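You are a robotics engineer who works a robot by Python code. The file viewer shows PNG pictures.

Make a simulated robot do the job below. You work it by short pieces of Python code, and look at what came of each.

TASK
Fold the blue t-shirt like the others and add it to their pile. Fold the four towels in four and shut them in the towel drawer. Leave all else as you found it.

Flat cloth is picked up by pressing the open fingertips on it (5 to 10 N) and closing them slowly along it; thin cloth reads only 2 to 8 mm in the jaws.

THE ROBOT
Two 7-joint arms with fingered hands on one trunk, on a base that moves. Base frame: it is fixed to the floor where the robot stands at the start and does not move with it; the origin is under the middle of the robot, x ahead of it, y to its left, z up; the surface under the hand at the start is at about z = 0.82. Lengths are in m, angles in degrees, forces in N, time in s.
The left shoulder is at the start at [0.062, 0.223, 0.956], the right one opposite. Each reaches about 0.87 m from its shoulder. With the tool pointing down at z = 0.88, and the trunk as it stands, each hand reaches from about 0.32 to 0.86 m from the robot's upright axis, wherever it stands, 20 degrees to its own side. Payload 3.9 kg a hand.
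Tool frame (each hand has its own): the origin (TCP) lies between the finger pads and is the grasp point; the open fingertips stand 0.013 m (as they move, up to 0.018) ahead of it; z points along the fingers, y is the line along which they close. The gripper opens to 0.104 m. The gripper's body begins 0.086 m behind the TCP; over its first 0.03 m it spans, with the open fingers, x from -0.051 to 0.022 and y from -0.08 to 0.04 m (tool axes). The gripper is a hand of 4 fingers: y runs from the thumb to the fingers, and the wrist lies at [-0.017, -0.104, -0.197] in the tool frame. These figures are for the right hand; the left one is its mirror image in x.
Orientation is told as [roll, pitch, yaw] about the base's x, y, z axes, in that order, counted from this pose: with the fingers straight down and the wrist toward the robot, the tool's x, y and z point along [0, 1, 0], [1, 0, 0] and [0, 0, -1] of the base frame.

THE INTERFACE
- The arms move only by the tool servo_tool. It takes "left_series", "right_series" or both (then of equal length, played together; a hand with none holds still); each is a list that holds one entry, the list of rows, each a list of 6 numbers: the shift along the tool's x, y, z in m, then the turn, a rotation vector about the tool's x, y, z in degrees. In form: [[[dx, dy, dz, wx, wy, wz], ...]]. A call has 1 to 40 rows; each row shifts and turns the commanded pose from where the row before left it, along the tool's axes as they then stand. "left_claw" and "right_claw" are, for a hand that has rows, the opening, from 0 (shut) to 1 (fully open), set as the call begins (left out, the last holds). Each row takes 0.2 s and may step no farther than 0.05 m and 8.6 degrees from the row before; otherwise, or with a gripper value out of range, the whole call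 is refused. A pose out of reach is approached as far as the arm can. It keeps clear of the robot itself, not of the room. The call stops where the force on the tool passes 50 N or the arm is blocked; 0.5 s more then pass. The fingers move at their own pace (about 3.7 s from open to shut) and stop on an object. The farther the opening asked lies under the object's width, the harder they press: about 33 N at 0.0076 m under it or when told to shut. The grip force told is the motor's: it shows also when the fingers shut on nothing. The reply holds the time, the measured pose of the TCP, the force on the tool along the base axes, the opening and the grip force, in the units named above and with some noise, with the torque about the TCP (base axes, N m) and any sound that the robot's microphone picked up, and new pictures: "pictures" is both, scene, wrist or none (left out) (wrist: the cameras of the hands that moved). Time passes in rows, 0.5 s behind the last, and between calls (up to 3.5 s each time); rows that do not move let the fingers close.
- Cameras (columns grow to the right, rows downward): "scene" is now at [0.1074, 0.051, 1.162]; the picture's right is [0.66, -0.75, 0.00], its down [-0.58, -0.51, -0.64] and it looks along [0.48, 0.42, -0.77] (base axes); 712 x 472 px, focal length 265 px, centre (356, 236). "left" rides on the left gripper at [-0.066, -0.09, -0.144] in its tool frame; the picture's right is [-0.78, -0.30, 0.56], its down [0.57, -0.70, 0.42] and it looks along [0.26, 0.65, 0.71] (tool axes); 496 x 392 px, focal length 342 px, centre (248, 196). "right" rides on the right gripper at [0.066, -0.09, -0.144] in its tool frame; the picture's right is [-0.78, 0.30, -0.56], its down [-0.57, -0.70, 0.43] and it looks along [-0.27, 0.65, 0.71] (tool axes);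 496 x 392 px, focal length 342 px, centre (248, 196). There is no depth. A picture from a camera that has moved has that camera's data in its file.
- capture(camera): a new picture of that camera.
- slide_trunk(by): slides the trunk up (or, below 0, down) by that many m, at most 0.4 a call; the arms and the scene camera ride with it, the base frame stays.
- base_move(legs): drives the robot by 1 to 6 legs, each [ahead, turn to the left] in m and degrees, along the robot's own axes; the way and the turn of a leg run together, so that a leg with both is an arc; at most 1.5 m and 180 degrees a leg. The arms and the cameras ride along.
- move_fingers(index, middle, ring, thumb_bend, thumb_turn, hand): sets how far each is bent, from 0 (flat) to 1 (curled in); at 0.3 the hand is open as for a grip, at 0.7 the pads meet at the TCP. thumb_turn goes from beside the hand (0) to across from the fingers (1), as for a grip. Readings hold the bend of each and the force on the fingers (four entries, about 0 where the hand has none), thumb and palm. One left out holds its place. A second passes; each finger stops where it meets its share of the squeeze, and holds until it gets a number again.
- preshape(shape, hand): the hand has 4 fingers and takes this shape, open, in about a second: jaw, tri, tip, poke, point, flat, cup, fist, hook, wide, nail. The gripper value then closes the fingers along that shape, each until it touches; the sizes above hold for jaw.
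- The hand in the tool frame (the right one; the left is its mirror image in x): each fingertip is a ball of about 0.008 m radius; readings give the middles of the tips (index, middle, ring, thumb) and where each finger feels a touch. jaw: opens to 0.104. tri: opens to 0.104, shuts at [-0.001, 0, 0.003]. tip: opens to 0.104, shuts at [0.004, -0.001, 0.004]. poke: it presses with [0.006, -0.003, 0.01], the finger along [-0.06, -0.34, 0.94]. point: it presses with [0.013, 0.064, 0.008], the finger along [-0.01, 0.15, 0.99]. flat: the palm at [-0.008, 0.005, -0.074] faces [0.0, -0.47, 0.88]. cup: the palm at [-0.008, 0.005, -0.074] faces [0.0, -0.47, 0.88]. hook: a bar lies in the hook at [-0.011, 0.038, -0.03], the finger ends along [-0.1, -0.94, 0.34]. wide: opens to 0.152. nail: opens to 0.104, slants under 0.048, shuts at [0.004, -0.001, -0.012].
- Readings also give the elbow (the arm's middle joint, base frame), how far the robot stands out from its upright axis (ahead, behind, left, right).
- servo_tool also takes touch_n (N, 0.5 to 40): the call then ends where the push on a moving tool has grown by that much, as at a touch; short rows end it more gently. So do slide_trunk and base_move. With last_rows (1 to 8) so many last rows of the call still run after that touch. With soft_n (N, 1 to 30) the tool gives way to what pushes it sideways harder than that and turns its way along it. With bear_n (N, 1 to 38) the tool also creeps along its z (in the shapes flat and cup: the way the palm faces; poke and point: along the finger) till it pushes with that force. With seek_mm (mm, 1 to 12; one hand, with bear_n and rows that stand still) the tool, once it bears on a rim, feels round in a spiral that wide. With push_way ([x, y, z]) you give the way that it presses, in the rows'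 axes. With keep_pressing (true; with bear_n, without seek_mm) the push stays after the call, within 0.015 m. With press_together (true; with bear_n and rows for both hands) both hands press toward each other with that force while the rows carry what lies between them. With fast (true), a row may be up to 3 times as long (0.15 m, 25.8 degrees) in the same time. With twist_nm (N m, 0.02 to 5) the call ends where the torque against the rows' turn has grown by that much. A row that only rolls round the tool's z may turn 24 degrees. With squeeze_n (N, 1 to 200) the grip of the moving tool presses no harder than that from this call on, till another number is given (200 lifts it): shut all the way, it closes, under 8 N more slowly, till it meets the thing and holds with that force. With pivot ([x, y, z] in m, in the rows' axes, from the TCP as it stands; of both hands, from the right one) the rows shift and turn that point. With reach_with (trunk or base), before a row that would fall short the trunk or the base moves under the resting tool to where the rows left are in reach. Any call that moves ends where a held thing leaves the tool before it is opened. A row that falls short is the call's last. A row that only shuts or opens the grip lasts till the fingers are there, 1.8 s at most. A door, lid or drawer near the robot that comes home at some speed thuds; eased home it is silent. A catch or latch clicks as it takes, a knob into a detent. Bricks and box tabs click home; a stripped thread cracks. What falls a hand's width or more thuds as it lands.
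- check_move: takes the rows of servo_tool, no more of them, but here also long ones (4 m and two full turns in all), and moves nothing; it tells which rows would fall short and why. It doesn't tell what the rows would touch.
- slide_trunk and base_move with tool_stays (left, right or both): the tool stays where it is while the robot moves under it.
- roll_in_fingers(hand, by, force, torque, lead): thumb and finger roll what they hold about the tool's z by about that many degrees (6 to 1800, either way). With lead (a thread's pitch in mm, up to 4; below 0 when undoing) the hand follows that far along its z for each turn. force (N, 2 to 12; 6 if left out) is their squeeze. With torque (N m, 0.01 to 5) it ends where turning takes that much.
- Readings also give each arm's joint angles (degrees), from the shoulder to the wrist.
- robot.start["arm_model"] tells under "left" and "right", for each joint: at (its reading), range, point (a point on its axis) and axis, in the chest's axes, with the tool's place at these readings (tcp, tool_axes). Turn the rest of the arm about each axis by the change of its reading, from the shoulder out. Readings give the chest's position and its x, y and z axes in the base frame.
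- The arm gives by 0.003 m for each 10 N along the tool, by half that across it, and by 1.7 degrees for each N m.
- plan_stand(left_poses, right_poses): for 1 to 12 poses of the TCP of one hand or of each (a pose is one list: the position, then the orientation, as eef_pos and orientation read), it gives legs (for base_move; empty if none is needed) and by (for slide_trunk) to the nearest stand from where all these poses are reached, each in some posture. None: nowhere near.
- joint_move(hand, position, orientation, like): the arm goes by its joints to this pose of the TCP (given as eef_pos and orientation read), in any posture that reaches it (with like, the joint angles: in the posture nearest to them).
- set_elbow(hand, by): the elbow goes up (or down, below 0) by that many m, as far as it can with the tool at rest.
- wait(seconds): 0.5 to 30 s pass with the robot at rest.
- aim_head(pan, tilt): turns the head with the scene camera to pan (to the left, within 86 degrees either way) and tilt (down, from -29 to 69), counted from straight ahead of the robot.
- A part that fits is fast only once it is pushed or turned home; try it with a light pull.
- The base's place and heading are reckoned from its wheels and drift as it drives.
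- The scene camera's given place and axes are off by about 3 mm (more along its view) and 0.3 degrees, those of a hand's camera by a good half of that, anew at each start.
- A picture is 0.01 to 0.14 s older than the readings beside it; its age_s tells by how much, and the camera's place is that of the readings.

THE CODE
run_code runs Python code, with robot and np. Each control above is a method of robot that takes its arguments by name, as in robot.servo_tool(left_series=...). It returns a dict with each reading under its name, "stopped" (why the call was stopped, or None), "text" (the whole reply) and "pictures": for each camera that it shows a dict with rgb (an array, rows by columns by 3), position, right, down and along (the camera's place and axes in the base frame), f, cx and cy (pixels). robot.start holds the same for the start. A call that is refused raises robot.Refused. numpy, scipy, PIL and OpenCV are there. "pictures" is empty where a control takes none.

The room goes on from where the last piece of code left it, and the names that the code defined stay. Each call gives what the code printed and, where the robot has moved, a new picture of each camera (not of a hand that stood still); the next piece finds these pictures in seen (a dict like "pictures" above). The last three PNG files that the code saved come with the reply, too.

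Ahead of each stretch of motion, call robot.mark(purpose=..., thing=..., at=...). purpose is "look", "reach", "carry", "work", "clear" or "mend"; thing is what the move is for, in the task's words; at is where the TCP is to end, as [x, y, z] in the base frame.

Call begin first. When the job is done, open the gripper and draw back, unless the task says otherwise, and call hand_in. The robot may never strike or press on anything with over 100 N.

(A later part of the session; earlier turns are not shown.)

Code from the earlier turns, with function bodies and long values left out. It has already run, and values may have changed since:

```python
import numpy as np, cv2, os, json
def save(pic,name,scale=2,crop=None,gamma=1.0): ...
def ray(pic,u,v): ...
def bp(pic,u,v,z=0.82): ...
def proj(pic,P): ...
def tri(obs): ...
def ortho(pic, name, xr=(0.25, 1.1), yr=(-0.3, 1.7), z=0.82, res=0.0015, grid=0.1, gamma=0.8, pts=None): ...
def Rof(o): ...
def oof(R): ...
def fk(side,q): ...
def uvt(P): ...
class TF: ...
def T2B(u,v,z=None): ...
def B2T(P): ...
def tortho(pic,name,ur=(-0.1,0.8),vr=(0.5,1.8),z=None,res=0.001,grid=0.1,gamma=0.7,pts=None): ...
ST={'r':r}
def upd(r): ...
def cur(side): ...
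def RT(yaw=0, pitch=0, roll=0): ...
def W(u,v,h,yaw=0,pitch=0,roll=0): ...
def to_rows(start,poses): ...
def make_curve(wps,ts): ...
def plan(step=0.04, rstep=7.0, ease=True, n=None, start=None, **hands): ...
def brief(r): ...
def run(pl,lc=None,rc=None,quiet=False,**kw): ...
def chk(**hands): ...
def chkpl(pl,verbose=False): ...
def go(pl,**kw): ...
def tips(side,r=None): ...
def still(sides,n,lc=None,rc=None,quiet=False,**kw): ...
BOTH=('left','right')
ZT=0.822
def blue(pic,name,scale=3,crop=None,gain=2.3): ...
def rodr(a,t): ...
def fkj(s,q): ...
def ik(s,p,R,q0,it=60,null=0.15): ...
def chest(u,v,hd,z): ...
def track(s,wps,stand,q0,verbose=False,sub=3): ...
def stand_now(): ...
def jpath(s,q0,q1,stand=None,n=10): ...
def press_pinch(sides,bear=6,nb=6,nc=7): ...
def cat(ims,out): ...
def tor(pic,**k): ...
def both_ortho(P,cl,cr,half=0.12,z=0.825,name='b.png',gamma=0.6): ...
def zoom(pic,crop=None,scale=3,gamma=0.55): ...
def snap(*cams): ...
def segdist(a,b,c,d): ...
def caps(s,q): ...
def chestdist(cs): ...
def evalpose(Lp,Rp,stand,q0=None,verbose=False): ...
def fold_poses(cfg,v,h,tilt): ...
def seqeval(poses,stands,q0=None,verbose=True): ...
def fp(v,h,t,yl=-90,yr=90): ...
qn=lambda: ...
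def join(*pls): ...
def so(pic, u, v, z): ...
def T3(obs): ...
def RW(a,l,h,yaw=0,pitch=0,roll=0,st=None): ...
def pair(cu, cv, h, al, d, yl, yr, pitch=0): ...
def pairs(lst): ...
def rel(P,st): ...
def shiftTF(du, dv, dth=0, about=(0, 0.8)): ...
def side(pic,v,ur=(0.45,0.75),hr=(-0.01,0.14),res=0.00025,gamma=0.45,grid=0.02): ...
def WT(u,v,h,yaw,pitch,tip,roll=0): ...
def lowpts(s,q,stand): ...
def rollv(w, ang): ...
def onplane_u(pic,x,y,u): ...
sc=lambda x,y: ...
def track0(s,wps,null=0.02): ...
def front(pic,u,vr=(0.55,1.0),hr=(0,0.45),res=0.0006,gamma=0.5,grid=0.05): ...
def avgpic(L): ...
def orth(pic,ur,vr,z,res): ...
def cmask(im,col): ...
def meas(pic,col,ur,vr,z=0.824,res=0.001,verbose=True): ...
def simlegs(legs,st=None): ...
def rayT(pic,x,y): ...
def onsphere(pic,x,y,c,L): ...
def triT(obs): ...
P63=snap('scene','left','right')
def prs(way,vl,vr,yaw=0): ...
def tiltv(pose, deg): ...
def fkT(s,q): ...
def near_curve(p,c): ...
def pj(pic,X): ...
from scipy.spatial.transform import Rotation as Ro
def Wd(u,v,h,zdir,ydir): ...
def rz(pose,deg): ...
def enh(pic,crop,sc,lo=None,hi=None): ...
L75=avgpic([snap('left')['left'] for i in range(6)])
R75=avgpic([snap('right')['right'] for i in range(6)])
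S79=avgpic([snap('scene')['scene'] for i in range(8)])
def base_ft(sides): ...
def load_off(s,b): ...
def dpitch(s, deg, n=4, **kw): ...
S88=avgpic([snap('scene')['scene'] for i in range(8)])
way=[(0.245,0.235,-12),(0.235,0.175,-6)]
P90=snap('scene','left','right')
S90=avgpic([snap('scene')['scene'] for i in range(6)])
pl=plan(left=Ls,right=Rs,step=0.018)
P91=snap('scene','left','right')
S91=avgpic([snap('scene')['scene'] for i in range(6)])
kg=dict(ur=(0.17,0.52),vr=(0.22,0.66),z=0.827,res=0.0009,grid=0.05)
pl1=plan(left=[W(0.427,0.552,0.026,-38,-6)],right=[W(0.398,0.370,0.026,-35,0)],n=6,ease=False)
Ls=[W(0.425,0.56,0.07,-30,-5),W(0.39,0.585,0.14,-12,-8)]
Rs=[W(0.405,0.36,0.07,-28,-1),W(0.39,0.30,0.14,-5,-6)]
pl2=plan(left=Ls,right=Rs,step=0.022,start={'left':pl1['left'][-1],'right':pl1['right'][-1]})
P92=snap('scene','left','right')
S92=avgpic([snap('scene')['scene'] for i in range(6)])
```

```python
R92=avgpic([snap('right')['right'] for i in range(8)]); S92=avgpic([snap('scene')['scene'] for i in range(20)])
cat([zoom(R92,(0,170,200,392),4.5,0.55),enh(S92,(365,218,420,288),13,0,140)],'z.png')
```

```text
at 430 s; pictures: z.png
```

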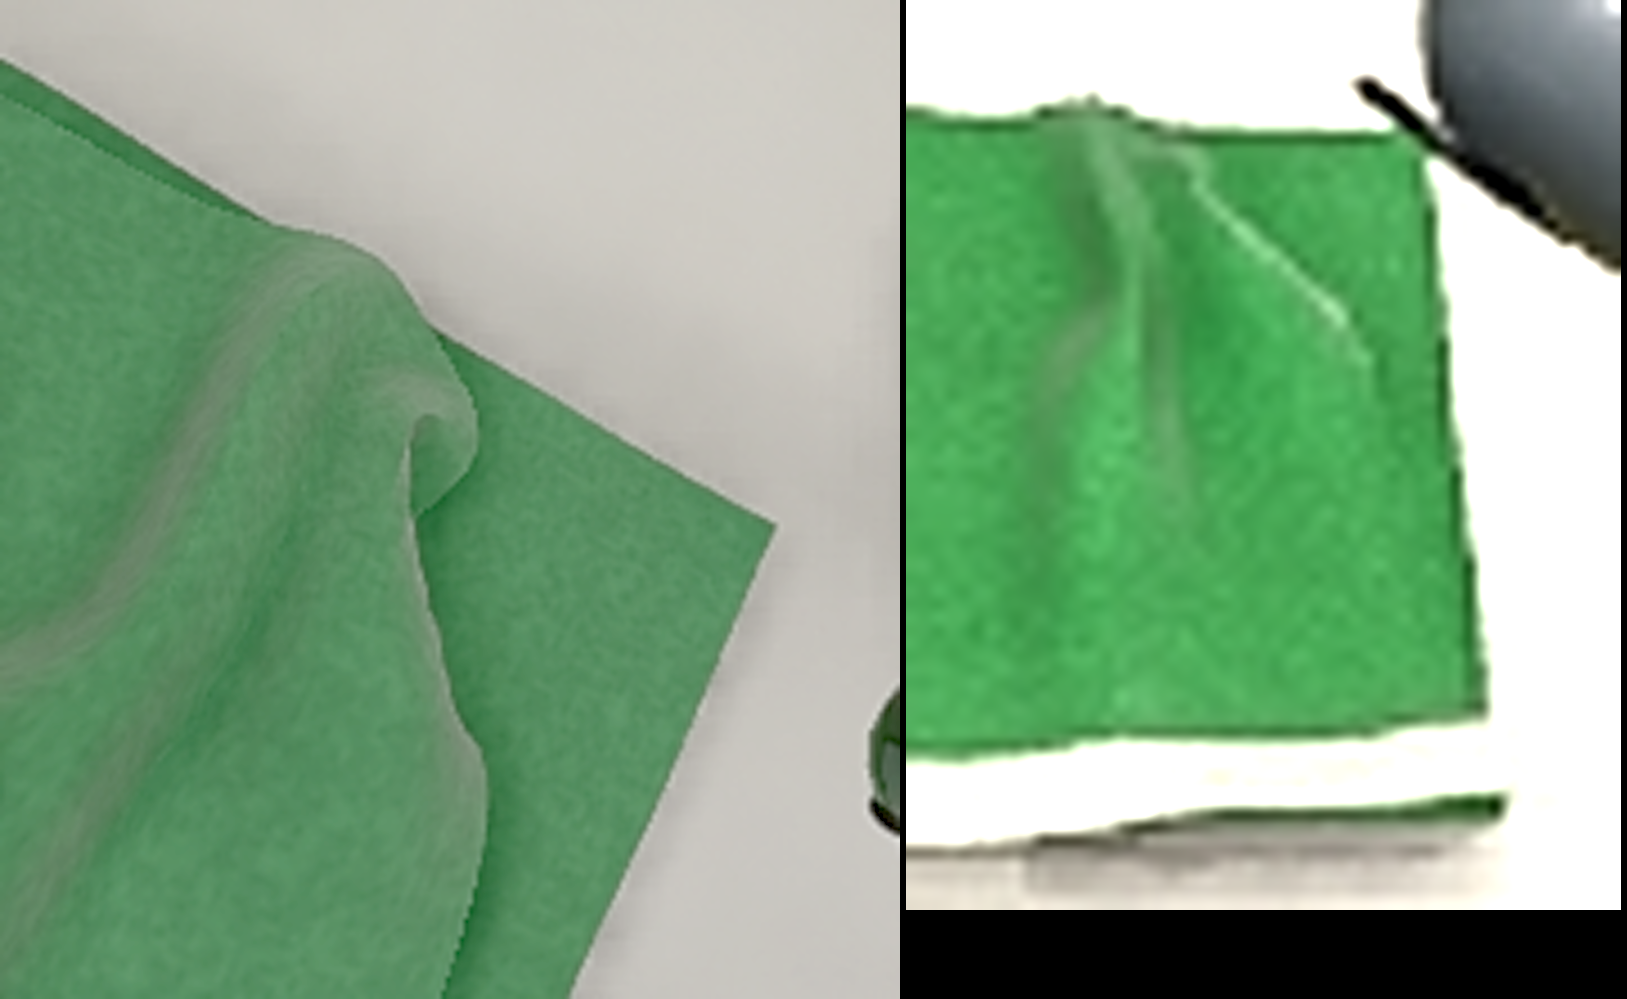

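```python
cat([zoom(P91['right'],(275,20,475,150),4,0.55),zoom(P90['left'],(265,0,400,70),5,0.55)],'z.png')
cat([zoom(R75,(55,240,250,392),4.2,0.55),zoom(P63['right'],(270,0,435,125),4.5,0.55)],'z2.png')
cat([zoom(L75,(265,10,420,130),4.5,0.55),zoom(S79,(420,200,500,278),9,0.7)],'z3.png')
```

```text
at 430 s; pictures: z.png, z2.png, z3.png
```

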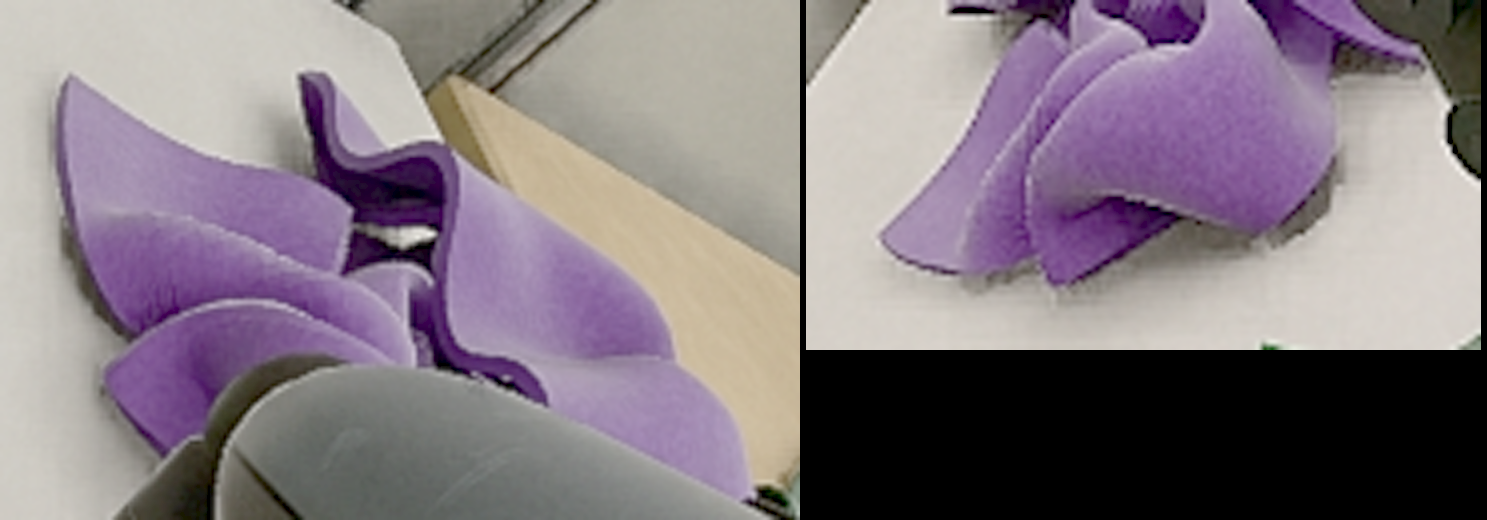

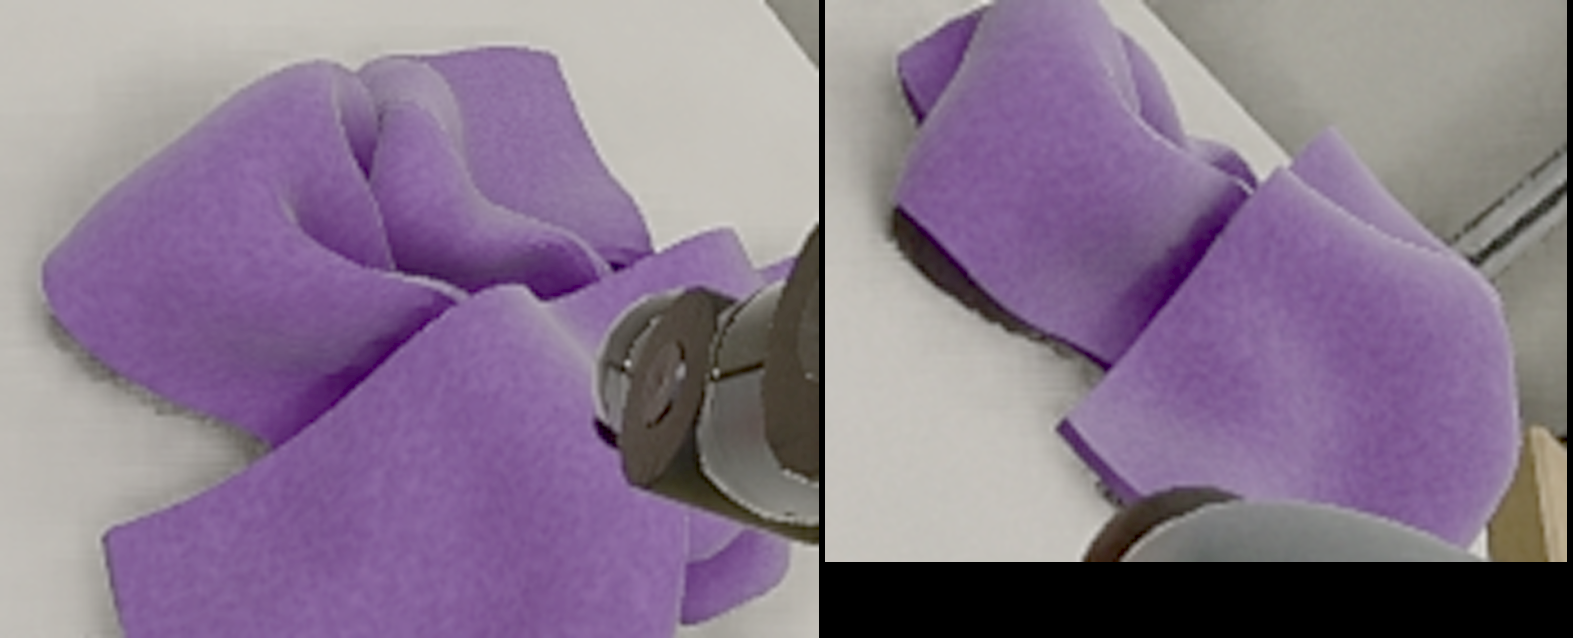

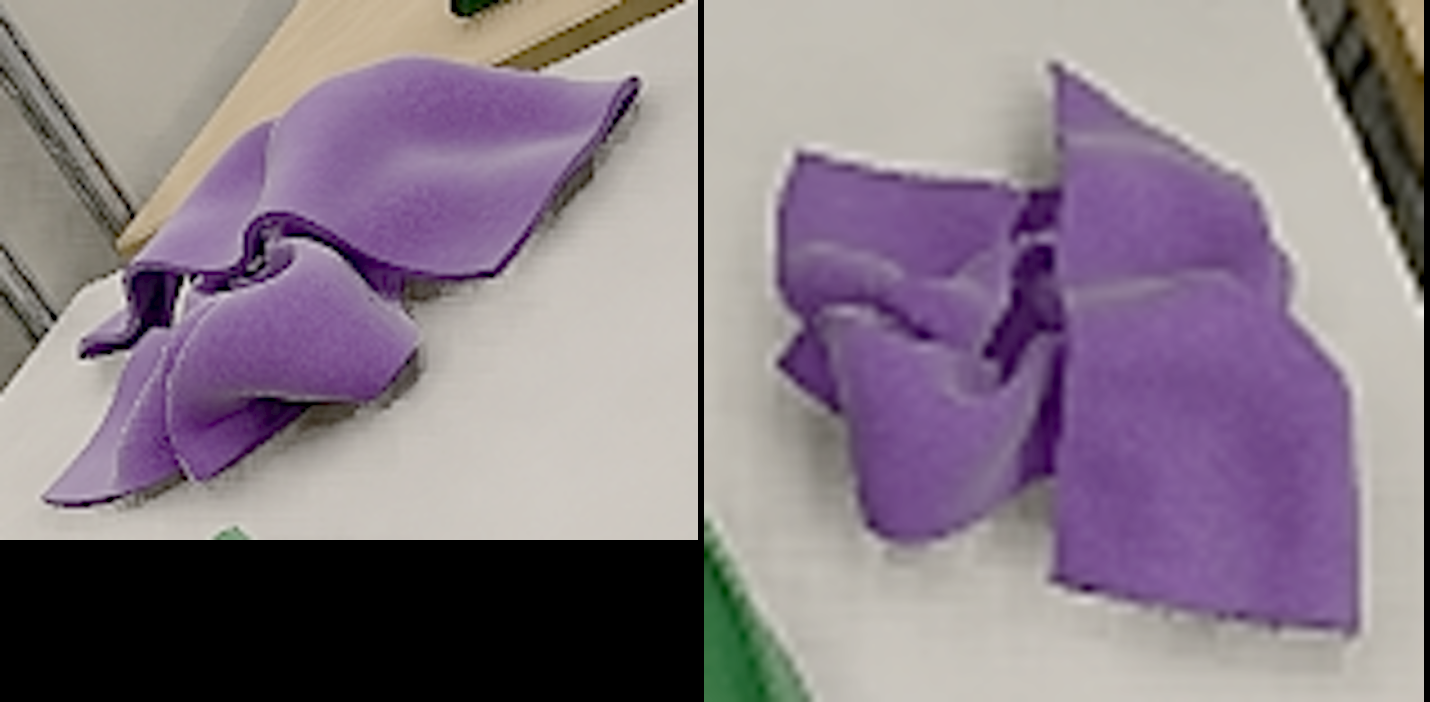

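```python
legs=[[0.03,-42],[0.115,0],[0.03,41]]
print(simlegs(legs))
robot.mark(purpose='reach',thing='purple towel',at=list(map(float,T2B(0.64,0.12,ZT+0.02))))
upd(robot.base_move(legs=legs)); brief(ST['r'])
upd(robot.slide_trunk(by=-0.17,tool_stays='both')); brief(ST['r'])
S93=avgpic([snap('scene')['scene'] for i in range(6)]); R93=avgpic([snap('right')['right'] for i in range(4)]); L93=avgpic([snap('left')['left'] for i in range(4)])
cat([tor(S93,ur=(-0.05,0.8),vr=(-0.05,0.9),z=0.828,res=0.001,grid=0.1)],'o.png')
Y2=meas(S93,'yellow',(-0.05,0.3),(0.45,0.95)); R2=meas(S93,'red',(-0.05,0.3),(0.05,0.55)); R1=meas(S88,'red',(-0.05,0.3),(0.05,0.55))
```

```text
(np.float64(-0.119), np.float64(0.394), np.float64(1.7))
t=436.0 stopped=None
 L uvh=[0.5417 0.4821 0.1395] rpy=[  0.2  -8.1 -13.1] F=[0.0, 0.1, -0.2] w=0.0519 g=0.0 ff=[0.0, 0.0, 0.0, 0.1, 0.0, 0.0] q=[ 59  47 -84  92  22 -43  77] elb=[0.19 0.77 1.25]
 R uvh=[0.5366 0.1971 0.14  ] rpy=[-0.5 -6.  -6. ] F=[-0.5, -0.8, 0.3] w=0.0570 g=0.1 ff=[0.0, 0.0, 0.0, 0.0, 0.0, 0.0] q=[ 24  38 -38  96  10 -64  55] elb=[0.11 0.02 1.12]
 base uv=[-0.114  0.392] hd=1.6 chest z=1.331
t=439.0 stopped=None
 L uvh=[0.5417 0.4815 0.14  ] rpy=[  0.5  -8.1 -13.3] F=[0.2, 0.2, 0.0] w=0.0519 g=0.0 ff=[0.0, 0.0, 0.1, 0.0, 0.0, 0.0] q=[ 74  58 -78 107  44 -54  67] elb=[0.19 0.8  1.17]
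 R uvh=[0.5357 0.1968 0.1407] rpy=[-0.6 -6.1 -6. ] F=[-1.0, -0.3, 0.4] w=0.0570 g=0.0 ff=[0.1, 0.1, 0.0, 0.0, 0.0, 0.0] q=[ 34  43 -28 110  24 -85  50] elb=[0.15 0.01 1.01]
 base uv=[-0.114  0.392] hd=1.6 chest z=1.163
yellow centroid [0.1226 0.6726] area 0.039 rect ang -0.5 ext [0.149 0.29 ] corners FL,FR,NR,NL [[0.186, 0.809], [0.183, 0.53], [0.052, 0.543], [0.053, 0.813]]
red centroid [0.1228 0.2937] area 0.0376 rect ang 3.9 ext [0.146 0.287] corners FL,FR,NR,NL [[0.178, 0.445], [0.202, 0.172], [0.06, 0.151], [0.059, 0.426]]
red centroid [0.1202 0.2941] area 0.0374 rect ang 3.8 ext [0.146 0.286] corners FL,FR,NR,NL [[0.175, 0.445], [0.192, 0.166], [0.058, 0.152], [0.058, 0.423]]
at 439 s; pictures: scene, right, left, o.png
```

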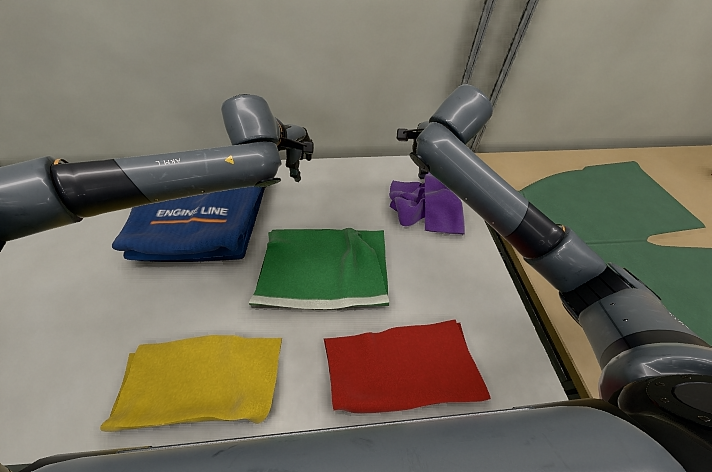

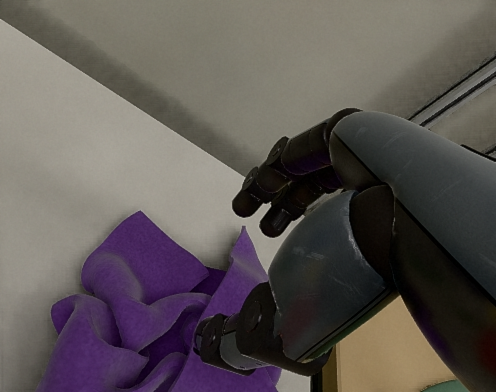

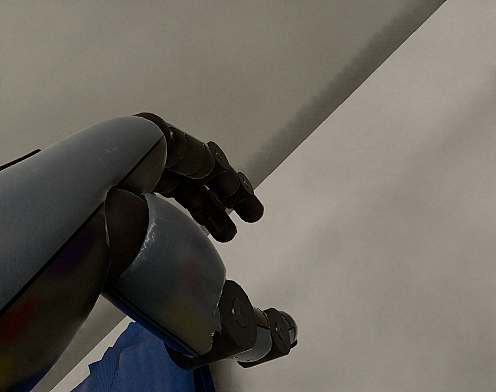

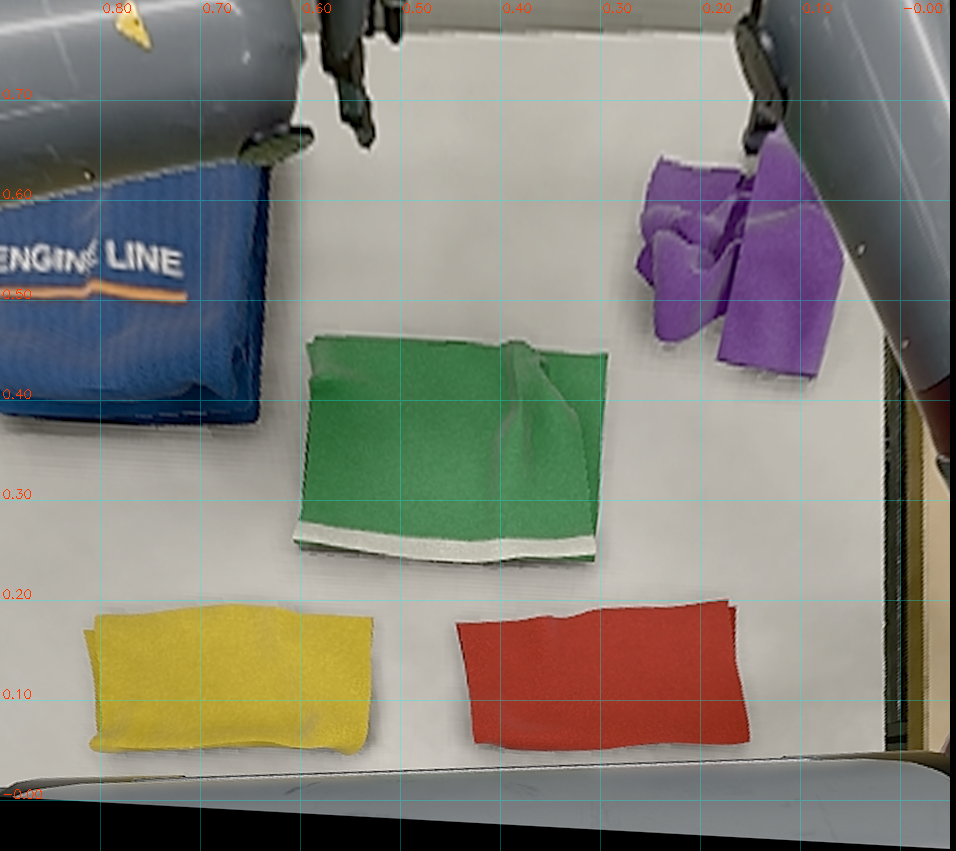

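```python
Ls=[W(0.47,0.33,0.135,-25,-5),W(0.425,0.195,0.09,-32,-2)]
Rs=[W(0.58,0.16,0.135,5,-4),W(0.625,0.115,0.115,12,-2)]
pl=plan(left=Ls,right=Rs,step=0.035)
r=go(pl)
S94=avgpic([snap('scene')['scene'] for i in range(4)]); R94=avgpic([snap('right')['right'] for i in range(5)]); L94=avgpic([snap('left')['left'] for i in range(5)])
cat([zoom(L94,(170,60,496,392),2.4,0.55),zoom(R94,(0,120,326,392),2.6,0.55)],'z.png')
cat([zoom(R93,(40,190,300,392),4,0.55)],'z2.png')
```

```text
t=441.9 stopped=None
 L uvh=[0.4258 0.1946 0.091 ] rpy=[ -0.2  -2.  -31.7] F=[0.0, 0.6, 0.1] w=0.0519 g=0.2 ff=[0.0, 0.0, 0.0, 0.0, 0.0, 0.0] q=[ 82  18 -84  93  45 -62  71] elb=[0.26 0.61 1.13]
 R uvh=[0.6251 0.1146 0.114 ] rpy=[ 0.3 -2.1 12.1] F=[-1.0, -0.2, 0.4] w=0.0570 g=0.0 ff=[0.0, 0.1, 0.1, 0.0, 0.1, 0.0] q=[ 45  45 -25  80  49 -68  14] elb=[0.18 0.01 1.04]
 base uv=[-0.114  0.392] hd=1.6 chest z=1.160
  | left joints allow a turn about the tool's z of: [100.0, -40.0]
  | right joints allow a turn about the tool's z of: [80.0, -50.0]
at 442 s; pictures: scene, right, left, z.png, z2.png
```

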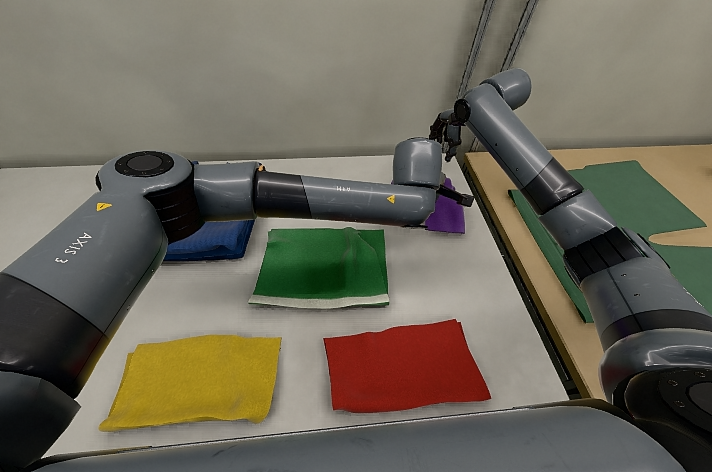

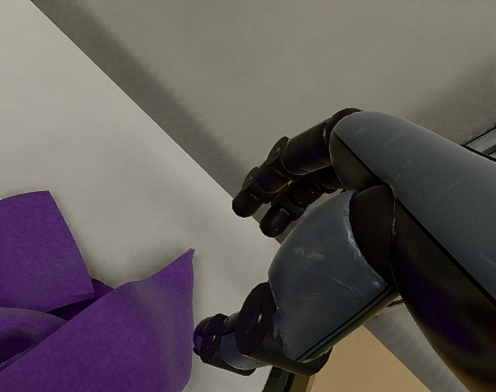

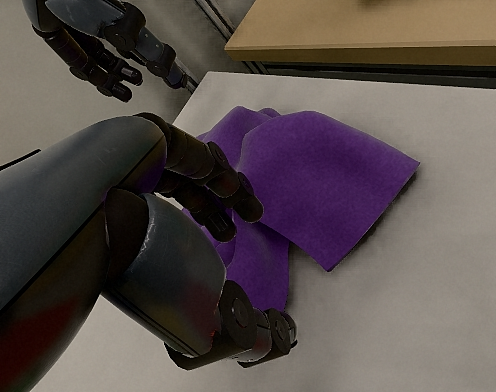

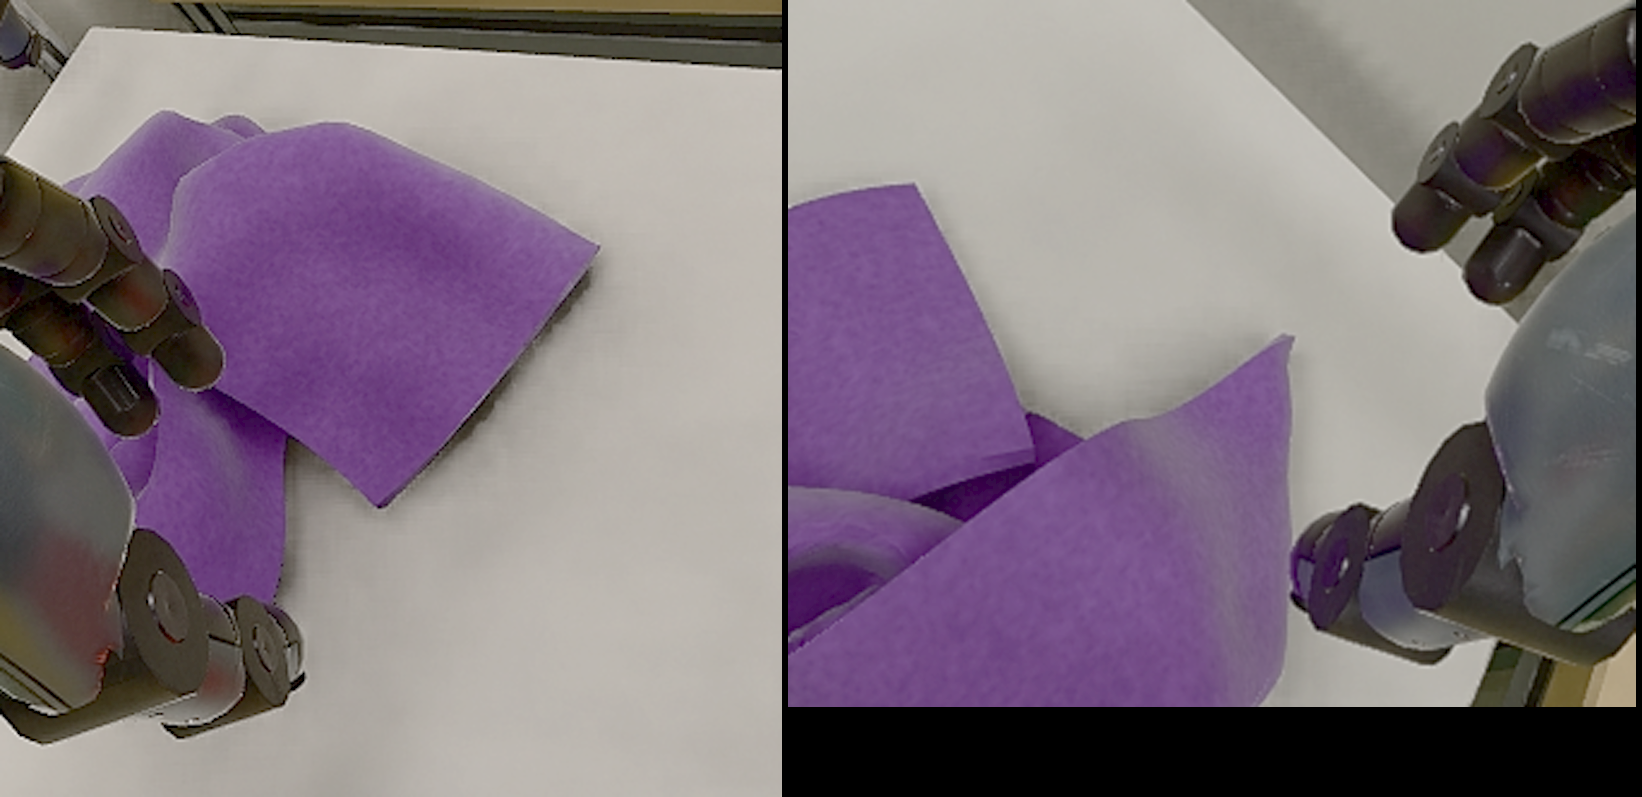

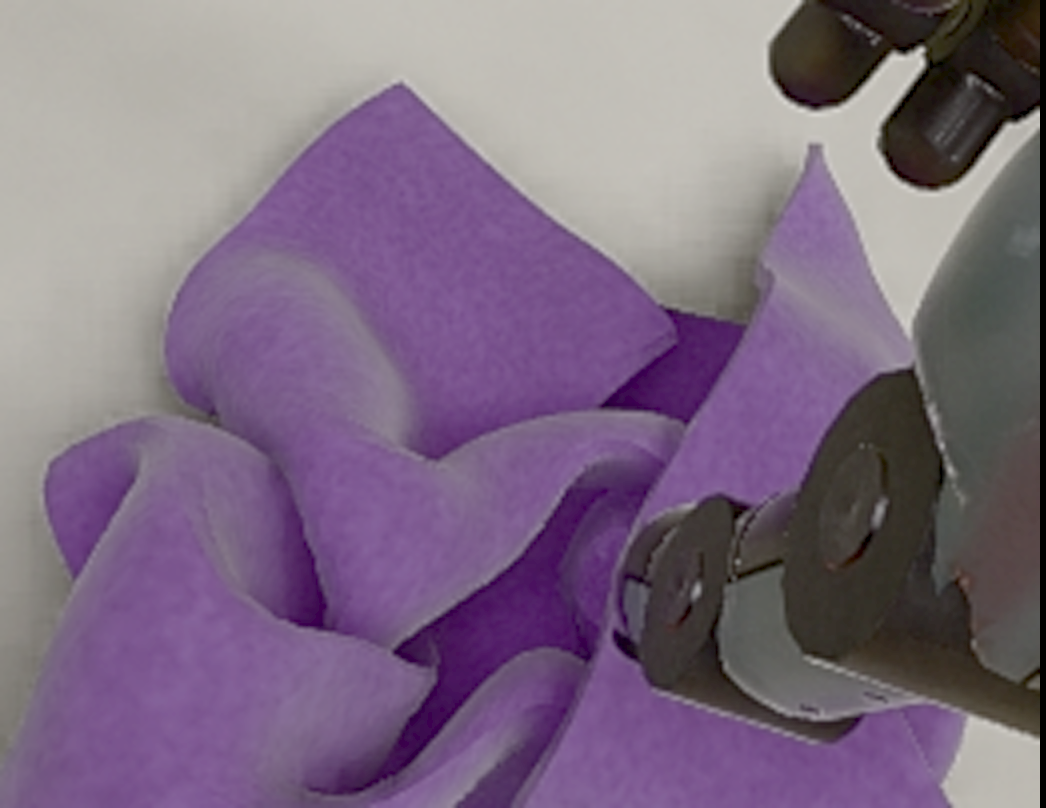

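```python
print('P2',triT([(R93,40+815/4,190+146/4),(R94,(1290-788)/2.6,120+338/2.6)]))
print('P2 w/91',triT([(R93,40+815/4,190+146/4),(R94,(1290-788)/2.6,120+338/2.6),(P91['right'],275+312/4,20+75/4)]))
print('hump',triT([(R93,40+762/4,190+265/4),(R94,(1125-788)/2.6,120+422/2.6)]),triT([(R94,(1125-788)/2.6,120+422/2.6),(P91['right'],275+445/4,20+145/4)]))
print('valley',triT([(R94,(1185-788)/2.6,120+408/2.6),(P91['right'],275+352/4,20+165/4)]))
print('P4',triT([(R93,40+401/4,190+83/4),(R94,(915-788)/2.6,120+184/2.6)]))
for nm,pic,x,y in [('P1',L94,170+381/2.4,60+506/2.4),('P3',L94,170+599/2.4,60+246/2.4),('edge/lobe',L94,170+287/2.4,60+436/2.4),('lobe near',L94,170+280/2.4,60+590/2.4),('P2 far edge',R94,(1292-788)/2.6,120+520/2.6),('P2 far edge2',R94,(1283-788)/2.6,120+670/2.6),('lower layer',R94,(1085-788)/2.6,120+440/2.6)]:
    p,d=rayT(pic,x,y); print(nm,[(p+d*(h-p[2])/d[2]).round(3).tolist() for h in (0.004,0.015,0.03)])
print('P1',triT([(L94,170+381/2.4,60+506/2.4),(S93,424.5,231.5)]))
cat([tor(L94,ur=(0.36,0.6),vr=(0.04,0.28),z=0.828,res=0.0004,grid=0.02),tor(R94,ur=(0.52,0.76),vr=(0.02,0.26),z=0.84,res=0.0004,grid=0.02)],'o.png')
```

```text
P2 (array([0.682 , 0.1255, 0.0035]), [0.0, 0.0])
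P2 w/91 (array([0.6734, 0.1282, 0.0141]), [0.0028, 0.0018, 0.0019])
hump (array([0.6134, 0.1485, 0.033 ]), [0.0015, 0.0015]) (array([0.6031, 0.1475, 0.0489]), [0.0022, 0.0022])
valley (array([0.6293, 0.1363, 0.0191]), [0.0028, 0.0028])
P4 (array([ 0.637 ,  0.2361, -0.0028]), [0.0002, 0.0002])
P1 [[0.434, 0.171, 0.004], [0.428, 0.172, 0.015], [0.42, 0.173, 0.03]]
P3 [[0.413, 0.072, 0.004], [0.408, 0.077, 0.015], [0.401, 0.085, 0.03]]
edge/lobe [[0.476, 0.166, 0.004], [0.468, 0.167, 0.015], [0.458, 0.168, 0.03]]
lobe near [[0.45, 0.209, 0.004], [0.443, 0.208, 0.015], [0.434, 0.207, 0.03]]
P2 far edge [[0.636, 0.09, 0.004], [0.631, 0.093, 0.015], [0.624, 0.097, 0.03]]
P2 far edge2 [[0.603, 0.068, 0.004], [0.599, 0.072, 0.015], [0.594, 0.078, 0.03]]
lower layer [[0.613, 0.151, 0.004], [0.609, 0.151, 0.015], [0.603, 0.152, 0.03]]
P1 (array([ 0.4532,  0.173 , -0.0219]), [0.0061, 0.0061])
at 442 s; pictures: o.png
```

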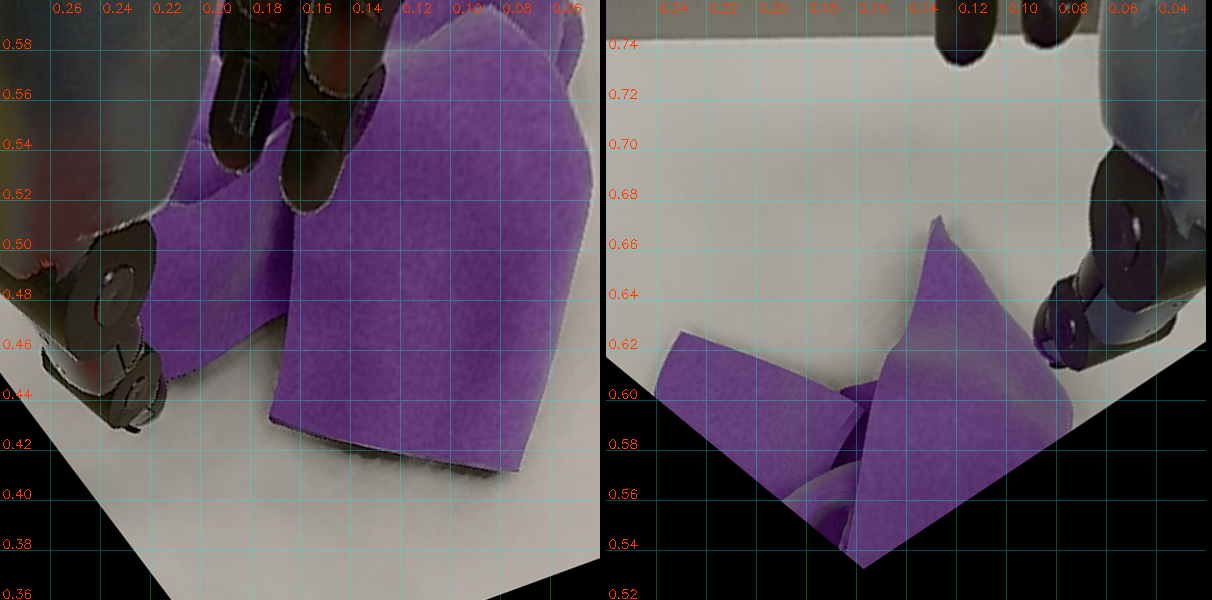

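```python
Ls=[W(0.444,0.160,0.034,-38,-5)]
Rs=[W(0.648,0.120,0.075,36,-2),W(0.651,0.122,0.05,42,-1.5)]
pl=plan(left=[W(0.44,0.168,0.055,-36,-4)]+Ls,right=Rs,step=0.015,rstep=5)
pl2=plan(left=Ls,right=[W(0.651,0.122,0.010,42,-1.5)],step=0.015,start={'left':Ls[-1],'right':Rs[-1]})
print(chkpl(join(pl,pl2)))
r=go(pl,rc=0.55)
R95=avgpic([snap('right')['right'] for i in range(4)]); L95=avgpic([snap('left')['left'] for i in range(4)])
cat([zoom(L95,(170,100,496,392),2.4,0.55),zoom(R95,(60,120,386,392),2.6,0.55)],'z.png')
print(tips('left'),tips('right'))
```

```text
True
t=444.2 stopped=None
 L uvh=[0.4446 0.1596 0.0338] rpy=[  0.   -5.  -38.3] F=[0.0, 0.3, 0.5] w=0.0519 g=0.1 ff=[0.1, 0.1, 0.0, 0.0, 0.0, 0.0] q=[ 79  10 -88  79  40 -49  66] elb=[0.25 0.58 1.11]
 R uvh=[0.6513 0.122  0.0504] rpy=[-0.1 -1.6 41.6] F=[-0.8, 0.0, 0.5] w=0.0570 g=0.1 ff=[0.0, 0.1, 0.0, 0.0, 0.1, 0.0] q=[ 56  37 -26  48  72 -64 -36] elb=[0.23 0.06 1.07]
 base uv=[-0.114  0.392] hd=1.6 chest z=1.161
  | left joints allow a turn about the tool's z of: [30.0, -60.0]
  | right joints allow a turn about the tool's z of: [80.0, -10.0]
[[0.46608866 0.13070994 0.85512967]
 [0.47860459 0.14643793 0.855238  ]
 [0.49088851 0.16425898 0.85732504]
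 [0.41693287 0.18079851 0.84994277]] [[0.67167541 0.15335234 0.86938947]
 [0.68647201 0.13881016 0.8696646 ]
 [0.7000518  0.12145292 0.87276547]
 [0.62271595 0.09750241 0.86834731]]
at 444 s; pictures: scene, right, left, z.png
```

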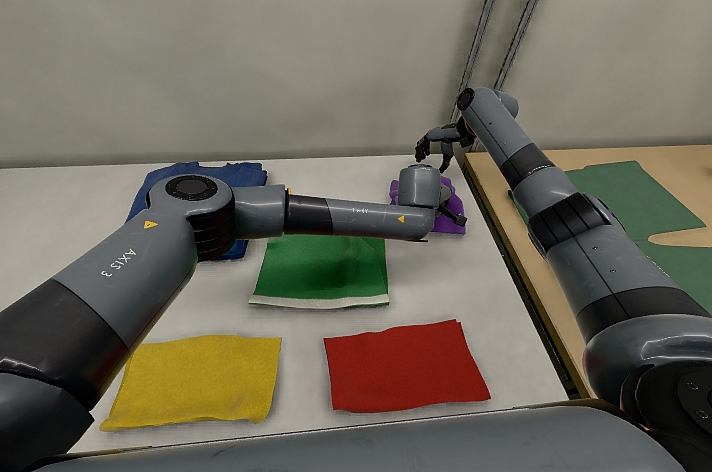

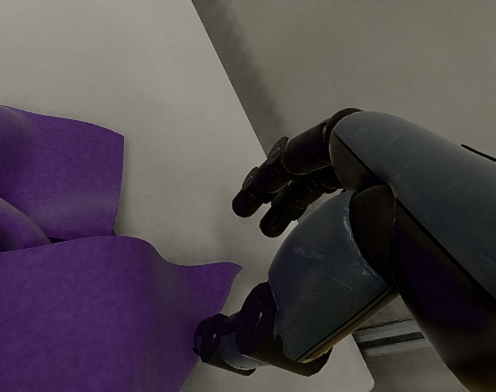

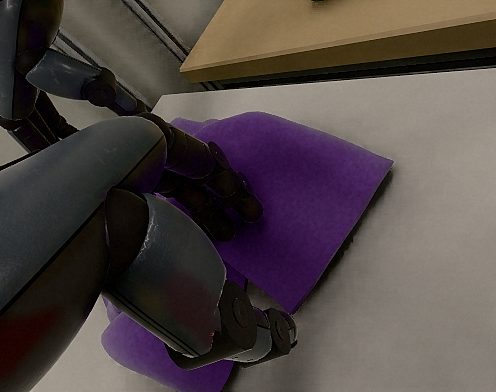

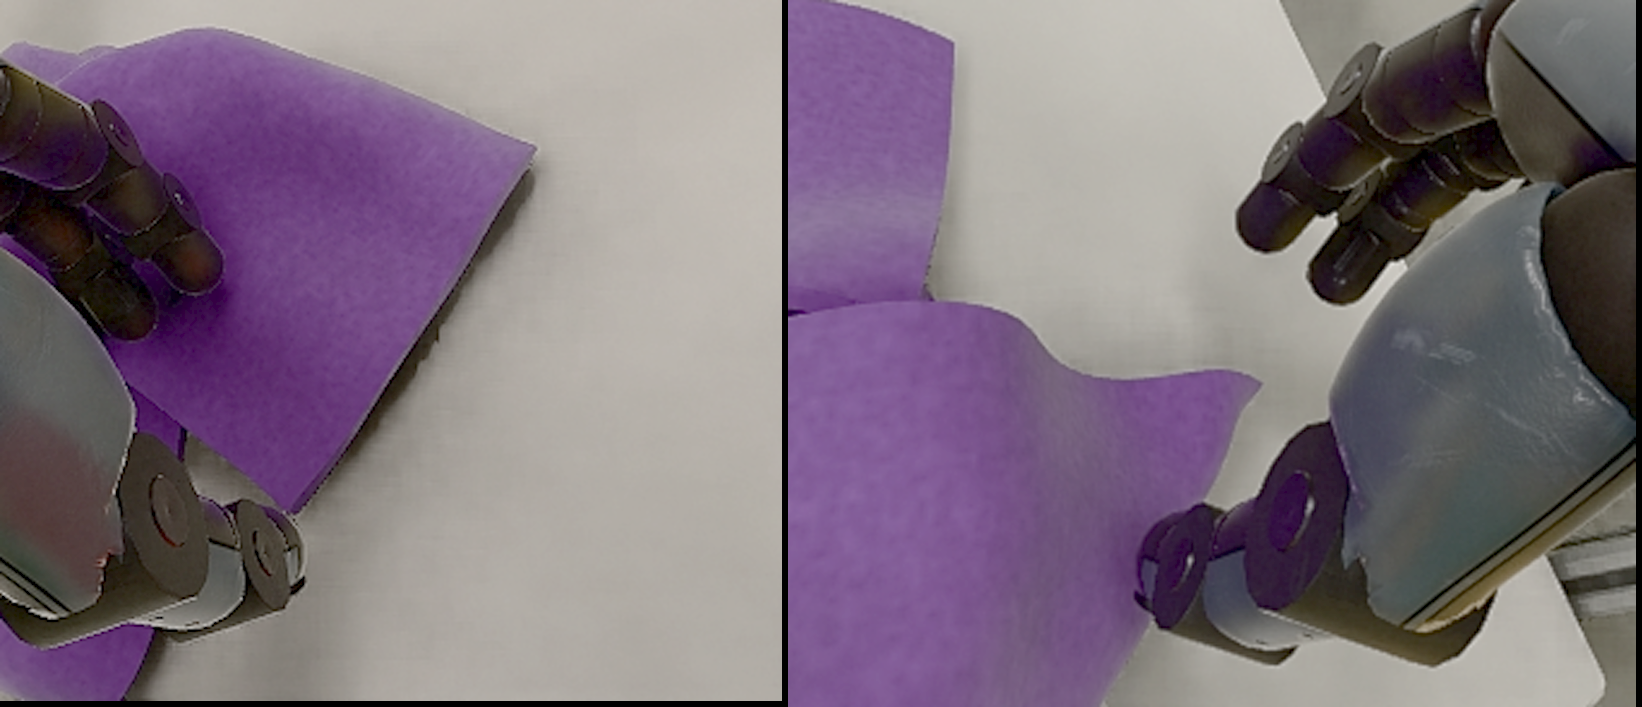

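```python
b=base_ft(BOTH)
pl=plan(left=[W(0.444,0.160,0.020,-38,-4.5)],right=[W(0.655,0.120,0.017,42,-1.5)],step=0.012)
r=go(pl,quiet=True)
r=still(BOTH,6,bear_n=7)
print(load_off('left',b),load_off('right',b)); print(tips('left'),tips('right'))
R96=snap('right')['right']; L96=snap('left')['left']
cat([zoom(L96,(170,100,496,392),2.4,0.55),zoom(R96,(60,120,386,392),2.6,0.55)],'z.png')
```

```text
t=448.0 stopped=None
 L uvh=[0.4443 0.1595 0.0161] rpy=[  0.1  -5.2 -37.9] F=[-0.1, 0.4, 5.3] w=0.0519 g=0.1 ff=[0.0, 0.0, 0.1, 0.1, 0.0, 0.0] q=[ 77   9 -89  77  38 -48  67] elb=[0.24 0.57 1.09]
 R uvh=[0.6543 0.1197 0.0166] rpy=[ 0.  -1.1 42. ] F=[-1.0, -0.9, 6.3] w=0.0576 g=0.0 ff=[0.1, 0.0, 0.0, 0.1, 0.0, 0.0] q=[ 60  33 -27  36  74 -61 -44] elb=[0.24 0.09 1.08]
 base uv=[-0.114  0.392] hd=1.6 chest z=1.161
  | left joints allow a turn about the tool's z of: [30.0, -50.0]
  | right joints allow a turn about the tool's z of: [70.0, 0.0]
(0.0753, 0.0217, array([ 0.1,  0.2, -3.4])) (-0.0312, 0.0005, array([-0.1, -1. , -4.2]))
[[0.46506289 0.13150224 0.83722685]
 [0.47839486 0.14659676 0.83767837]
 [0.49054325 0.16450664 0.8397981 ]
 [0.41650025 0.18051218 0.83212039]] [[0.67441414 0.15121834 0.83529185]
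 [0.68931441 0.13678157 0.83551868]
 [0.70303937 0.11953416 0.83859316]
 [0.62696372 0.09495656 0.83549206]]
at 448 s; pictures: scene, right, left, z.png
```

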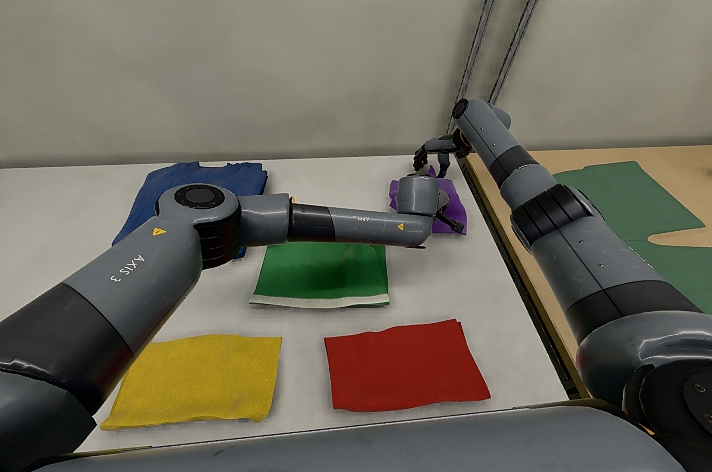

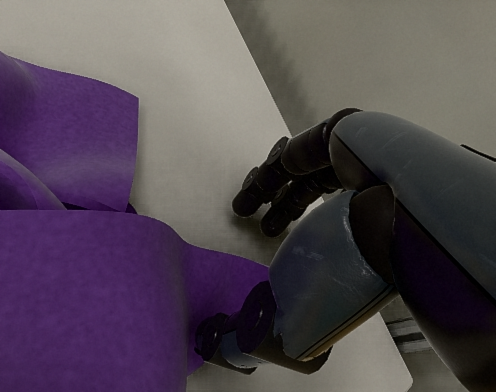

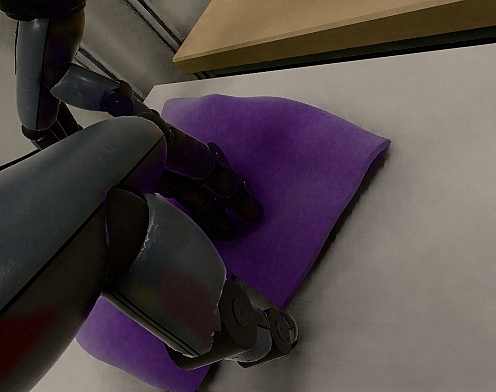

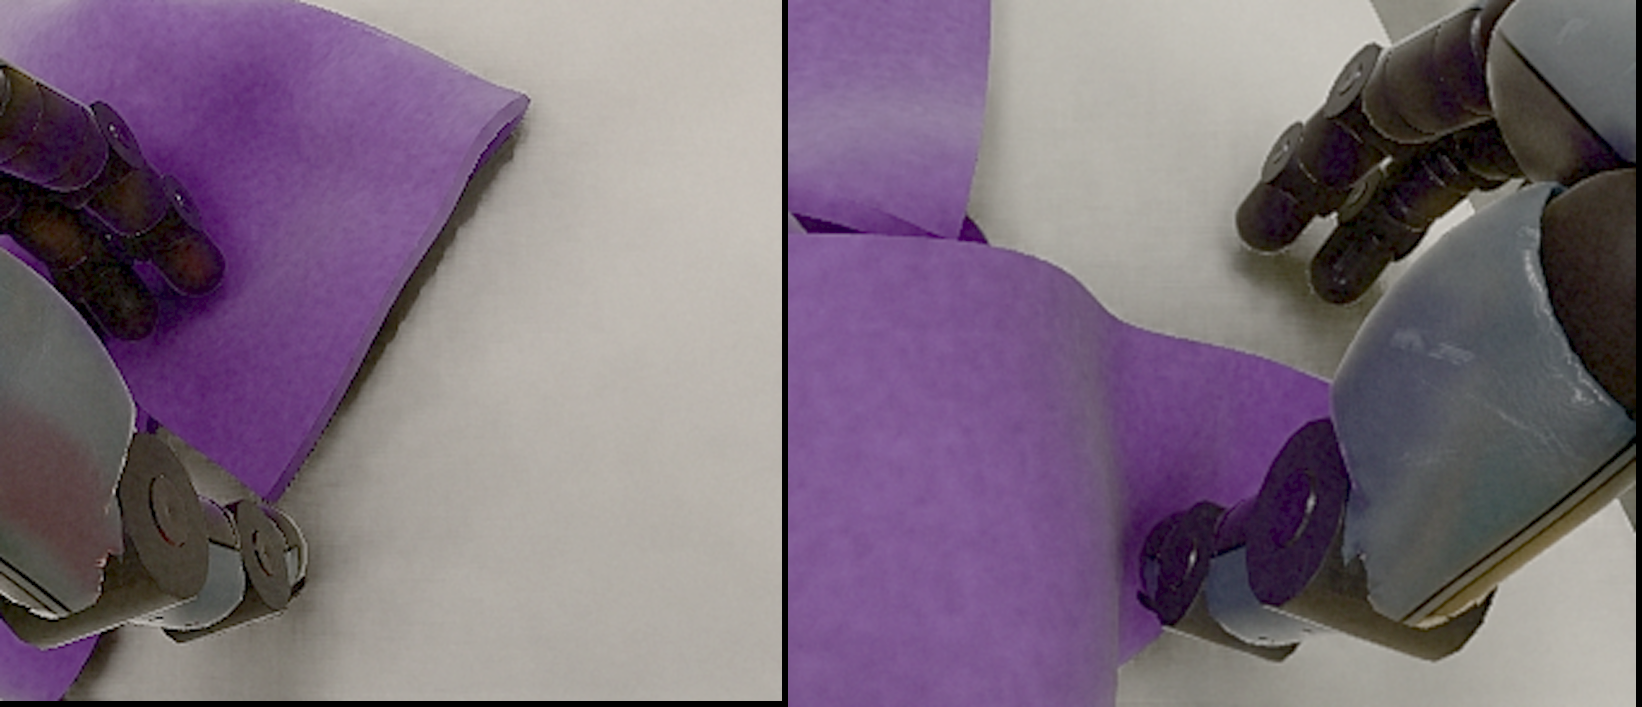

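```python
sg=np.sign((Ro.from_matrix(W(0,0,0,0,0)[1].T@W(0,0,0,0,5)[1]).as_rotvec())[0])
rowsR=[[0,0,0.001,float(sg*2.2),0,0],[0,0,0.001,float(sg*2.2),0,0]]+[[0]*6]*3
rowsL=[[0,0,0.0005,float(-sg*1.5),0,0]]+[[0]*6]*4
print(robot.check_move(left_series=[rowsL],right_series=[rowsR])['text'][:200])
r=robot.servo_tool(left_series=[rowsL],right_series=[rowsR],bear_n=8); upd(r); brief(r)
print(load_off('left',b),load_off('right',b)); print(tips('left'),tips('right'))
r=still(BOTH,7,lc=0,rc=0,bear_n=8)
print(r['left_fingertips'],r['right_fingertips'])
R97=snap('right')['right']; L97=snap('left')['left']
cat([zoom(L97,(170,100,496,392),2.4,0.55),zoom(R97,(60,120,386,392),2.6,0.55)],'z.png')
```

```text
every row is in reach
left fingertips at the last pose, as now bent (base frame): [[0.881, 0.204, 0.834], [0.894, 0.22, 0.834], [0.905, 0.238, 0.837], [0.831, 0.25, 0.828]]
right fingertips at the las
t=449.5 stopped=None
 L uvh=[0.4441 0.1596 0.0156] rpy=[ -0.1  -6.3 -37.8] F=[-0.9, 0.7, 8.3] w=0.0522 g=0.1 ff=[0.1, 0.1, 0.0, 0.0, 3.4, 0.0] q=[ 76   9 -89  77  36 -47  68] elb=[0.24 0.57 1.09]
 R uvh=[0.6536 0.1214 0.014 ] rpy=[-0.3  3.3 42.3] F=[0.5, -0.9, 6.8] w=0.0570 g=0.1 ff=[0.1, 0.0, 0.0, 0.1, 0.0, 0.0] q=[ 68  28 -31  21  75 -62 -49] elb=[0.26 0.12 1.1 ]
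 base uv=[-0.114  0.392] hd=1.6 chest z=1.161
  | left joints allow a turn about the tool's z of: [30.0, -50.0]
  | right joints allow a turn about the tool's z of: [0.0, 0.0]
(0.0141, 0.0094, array([ 0.1,  0.1, -7.3])) (-0.0178, 0.0041, array([-1.2, -0.3, -6.1]))
[[0.46444588 0.13037638 0.83794795]
 [0.47821456 0.14665351 0.83781096]
 [0.49031094 0.16461032 0.83982852]
 [0.41635368 0.18039249 0.83095513]] [[0.6732864  0.15280347 0.82988263]
 [0.68827559 0.13845905 0.83010991]
 [0.70226172 0.12146201 0.83339456]
 [0.62629789 0.09645745 0.83572865]]
t=453.5 stopped=None
 L uvh=[0.4436 0.1589 0.018 ] rpy=[  0.1  -6.6 -37.9] F=[1.4, -1.2, 8.8] w=0.0000 g=33.0 ff=[0.0, 0.0, 0.0, 0.0, 0.0, 0.0] q=[ 76   9 -89  78  36 -47  68] elb=[0.24 0.57 1.09]
 R uvh=[0.6527 0.1202 0.0138] rpy=[-0.3  3.3 42.3] F=[-4.1, -1.3, 8.7] w=0.0000 g=33.1 ff=[0.0, 0.0, 0.0, 0.0, 0.0, 0.1] q=[ 68  28 -32  20  76 -62 -49] elb=[0.26 0.12 1.11]
 base uv=[-0.114  0.392] hd=1.6 chest z=1.161
  | left joints allow a turn about the tool's z of: [30.0, -50.0]
  | right joints allow a turn about the tool's z of: [0.0, 0.0]
[[-0.0079, 0.0088, 0.0047], [0.0102, 0.0109, 0.0041], [0.0294, 0.0005, 0.0006], [-0.0005, -0.0069, 0.0034]] [[0.0053, -0.0023, 0.0022], [-0.0106, -0.0026, 0.0022], [-0.0289, 0.0011, 0.0], [-0.0006, -0.0188, 0.0017]]
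at 454 s; pictures: scene, right, left, z.png
```

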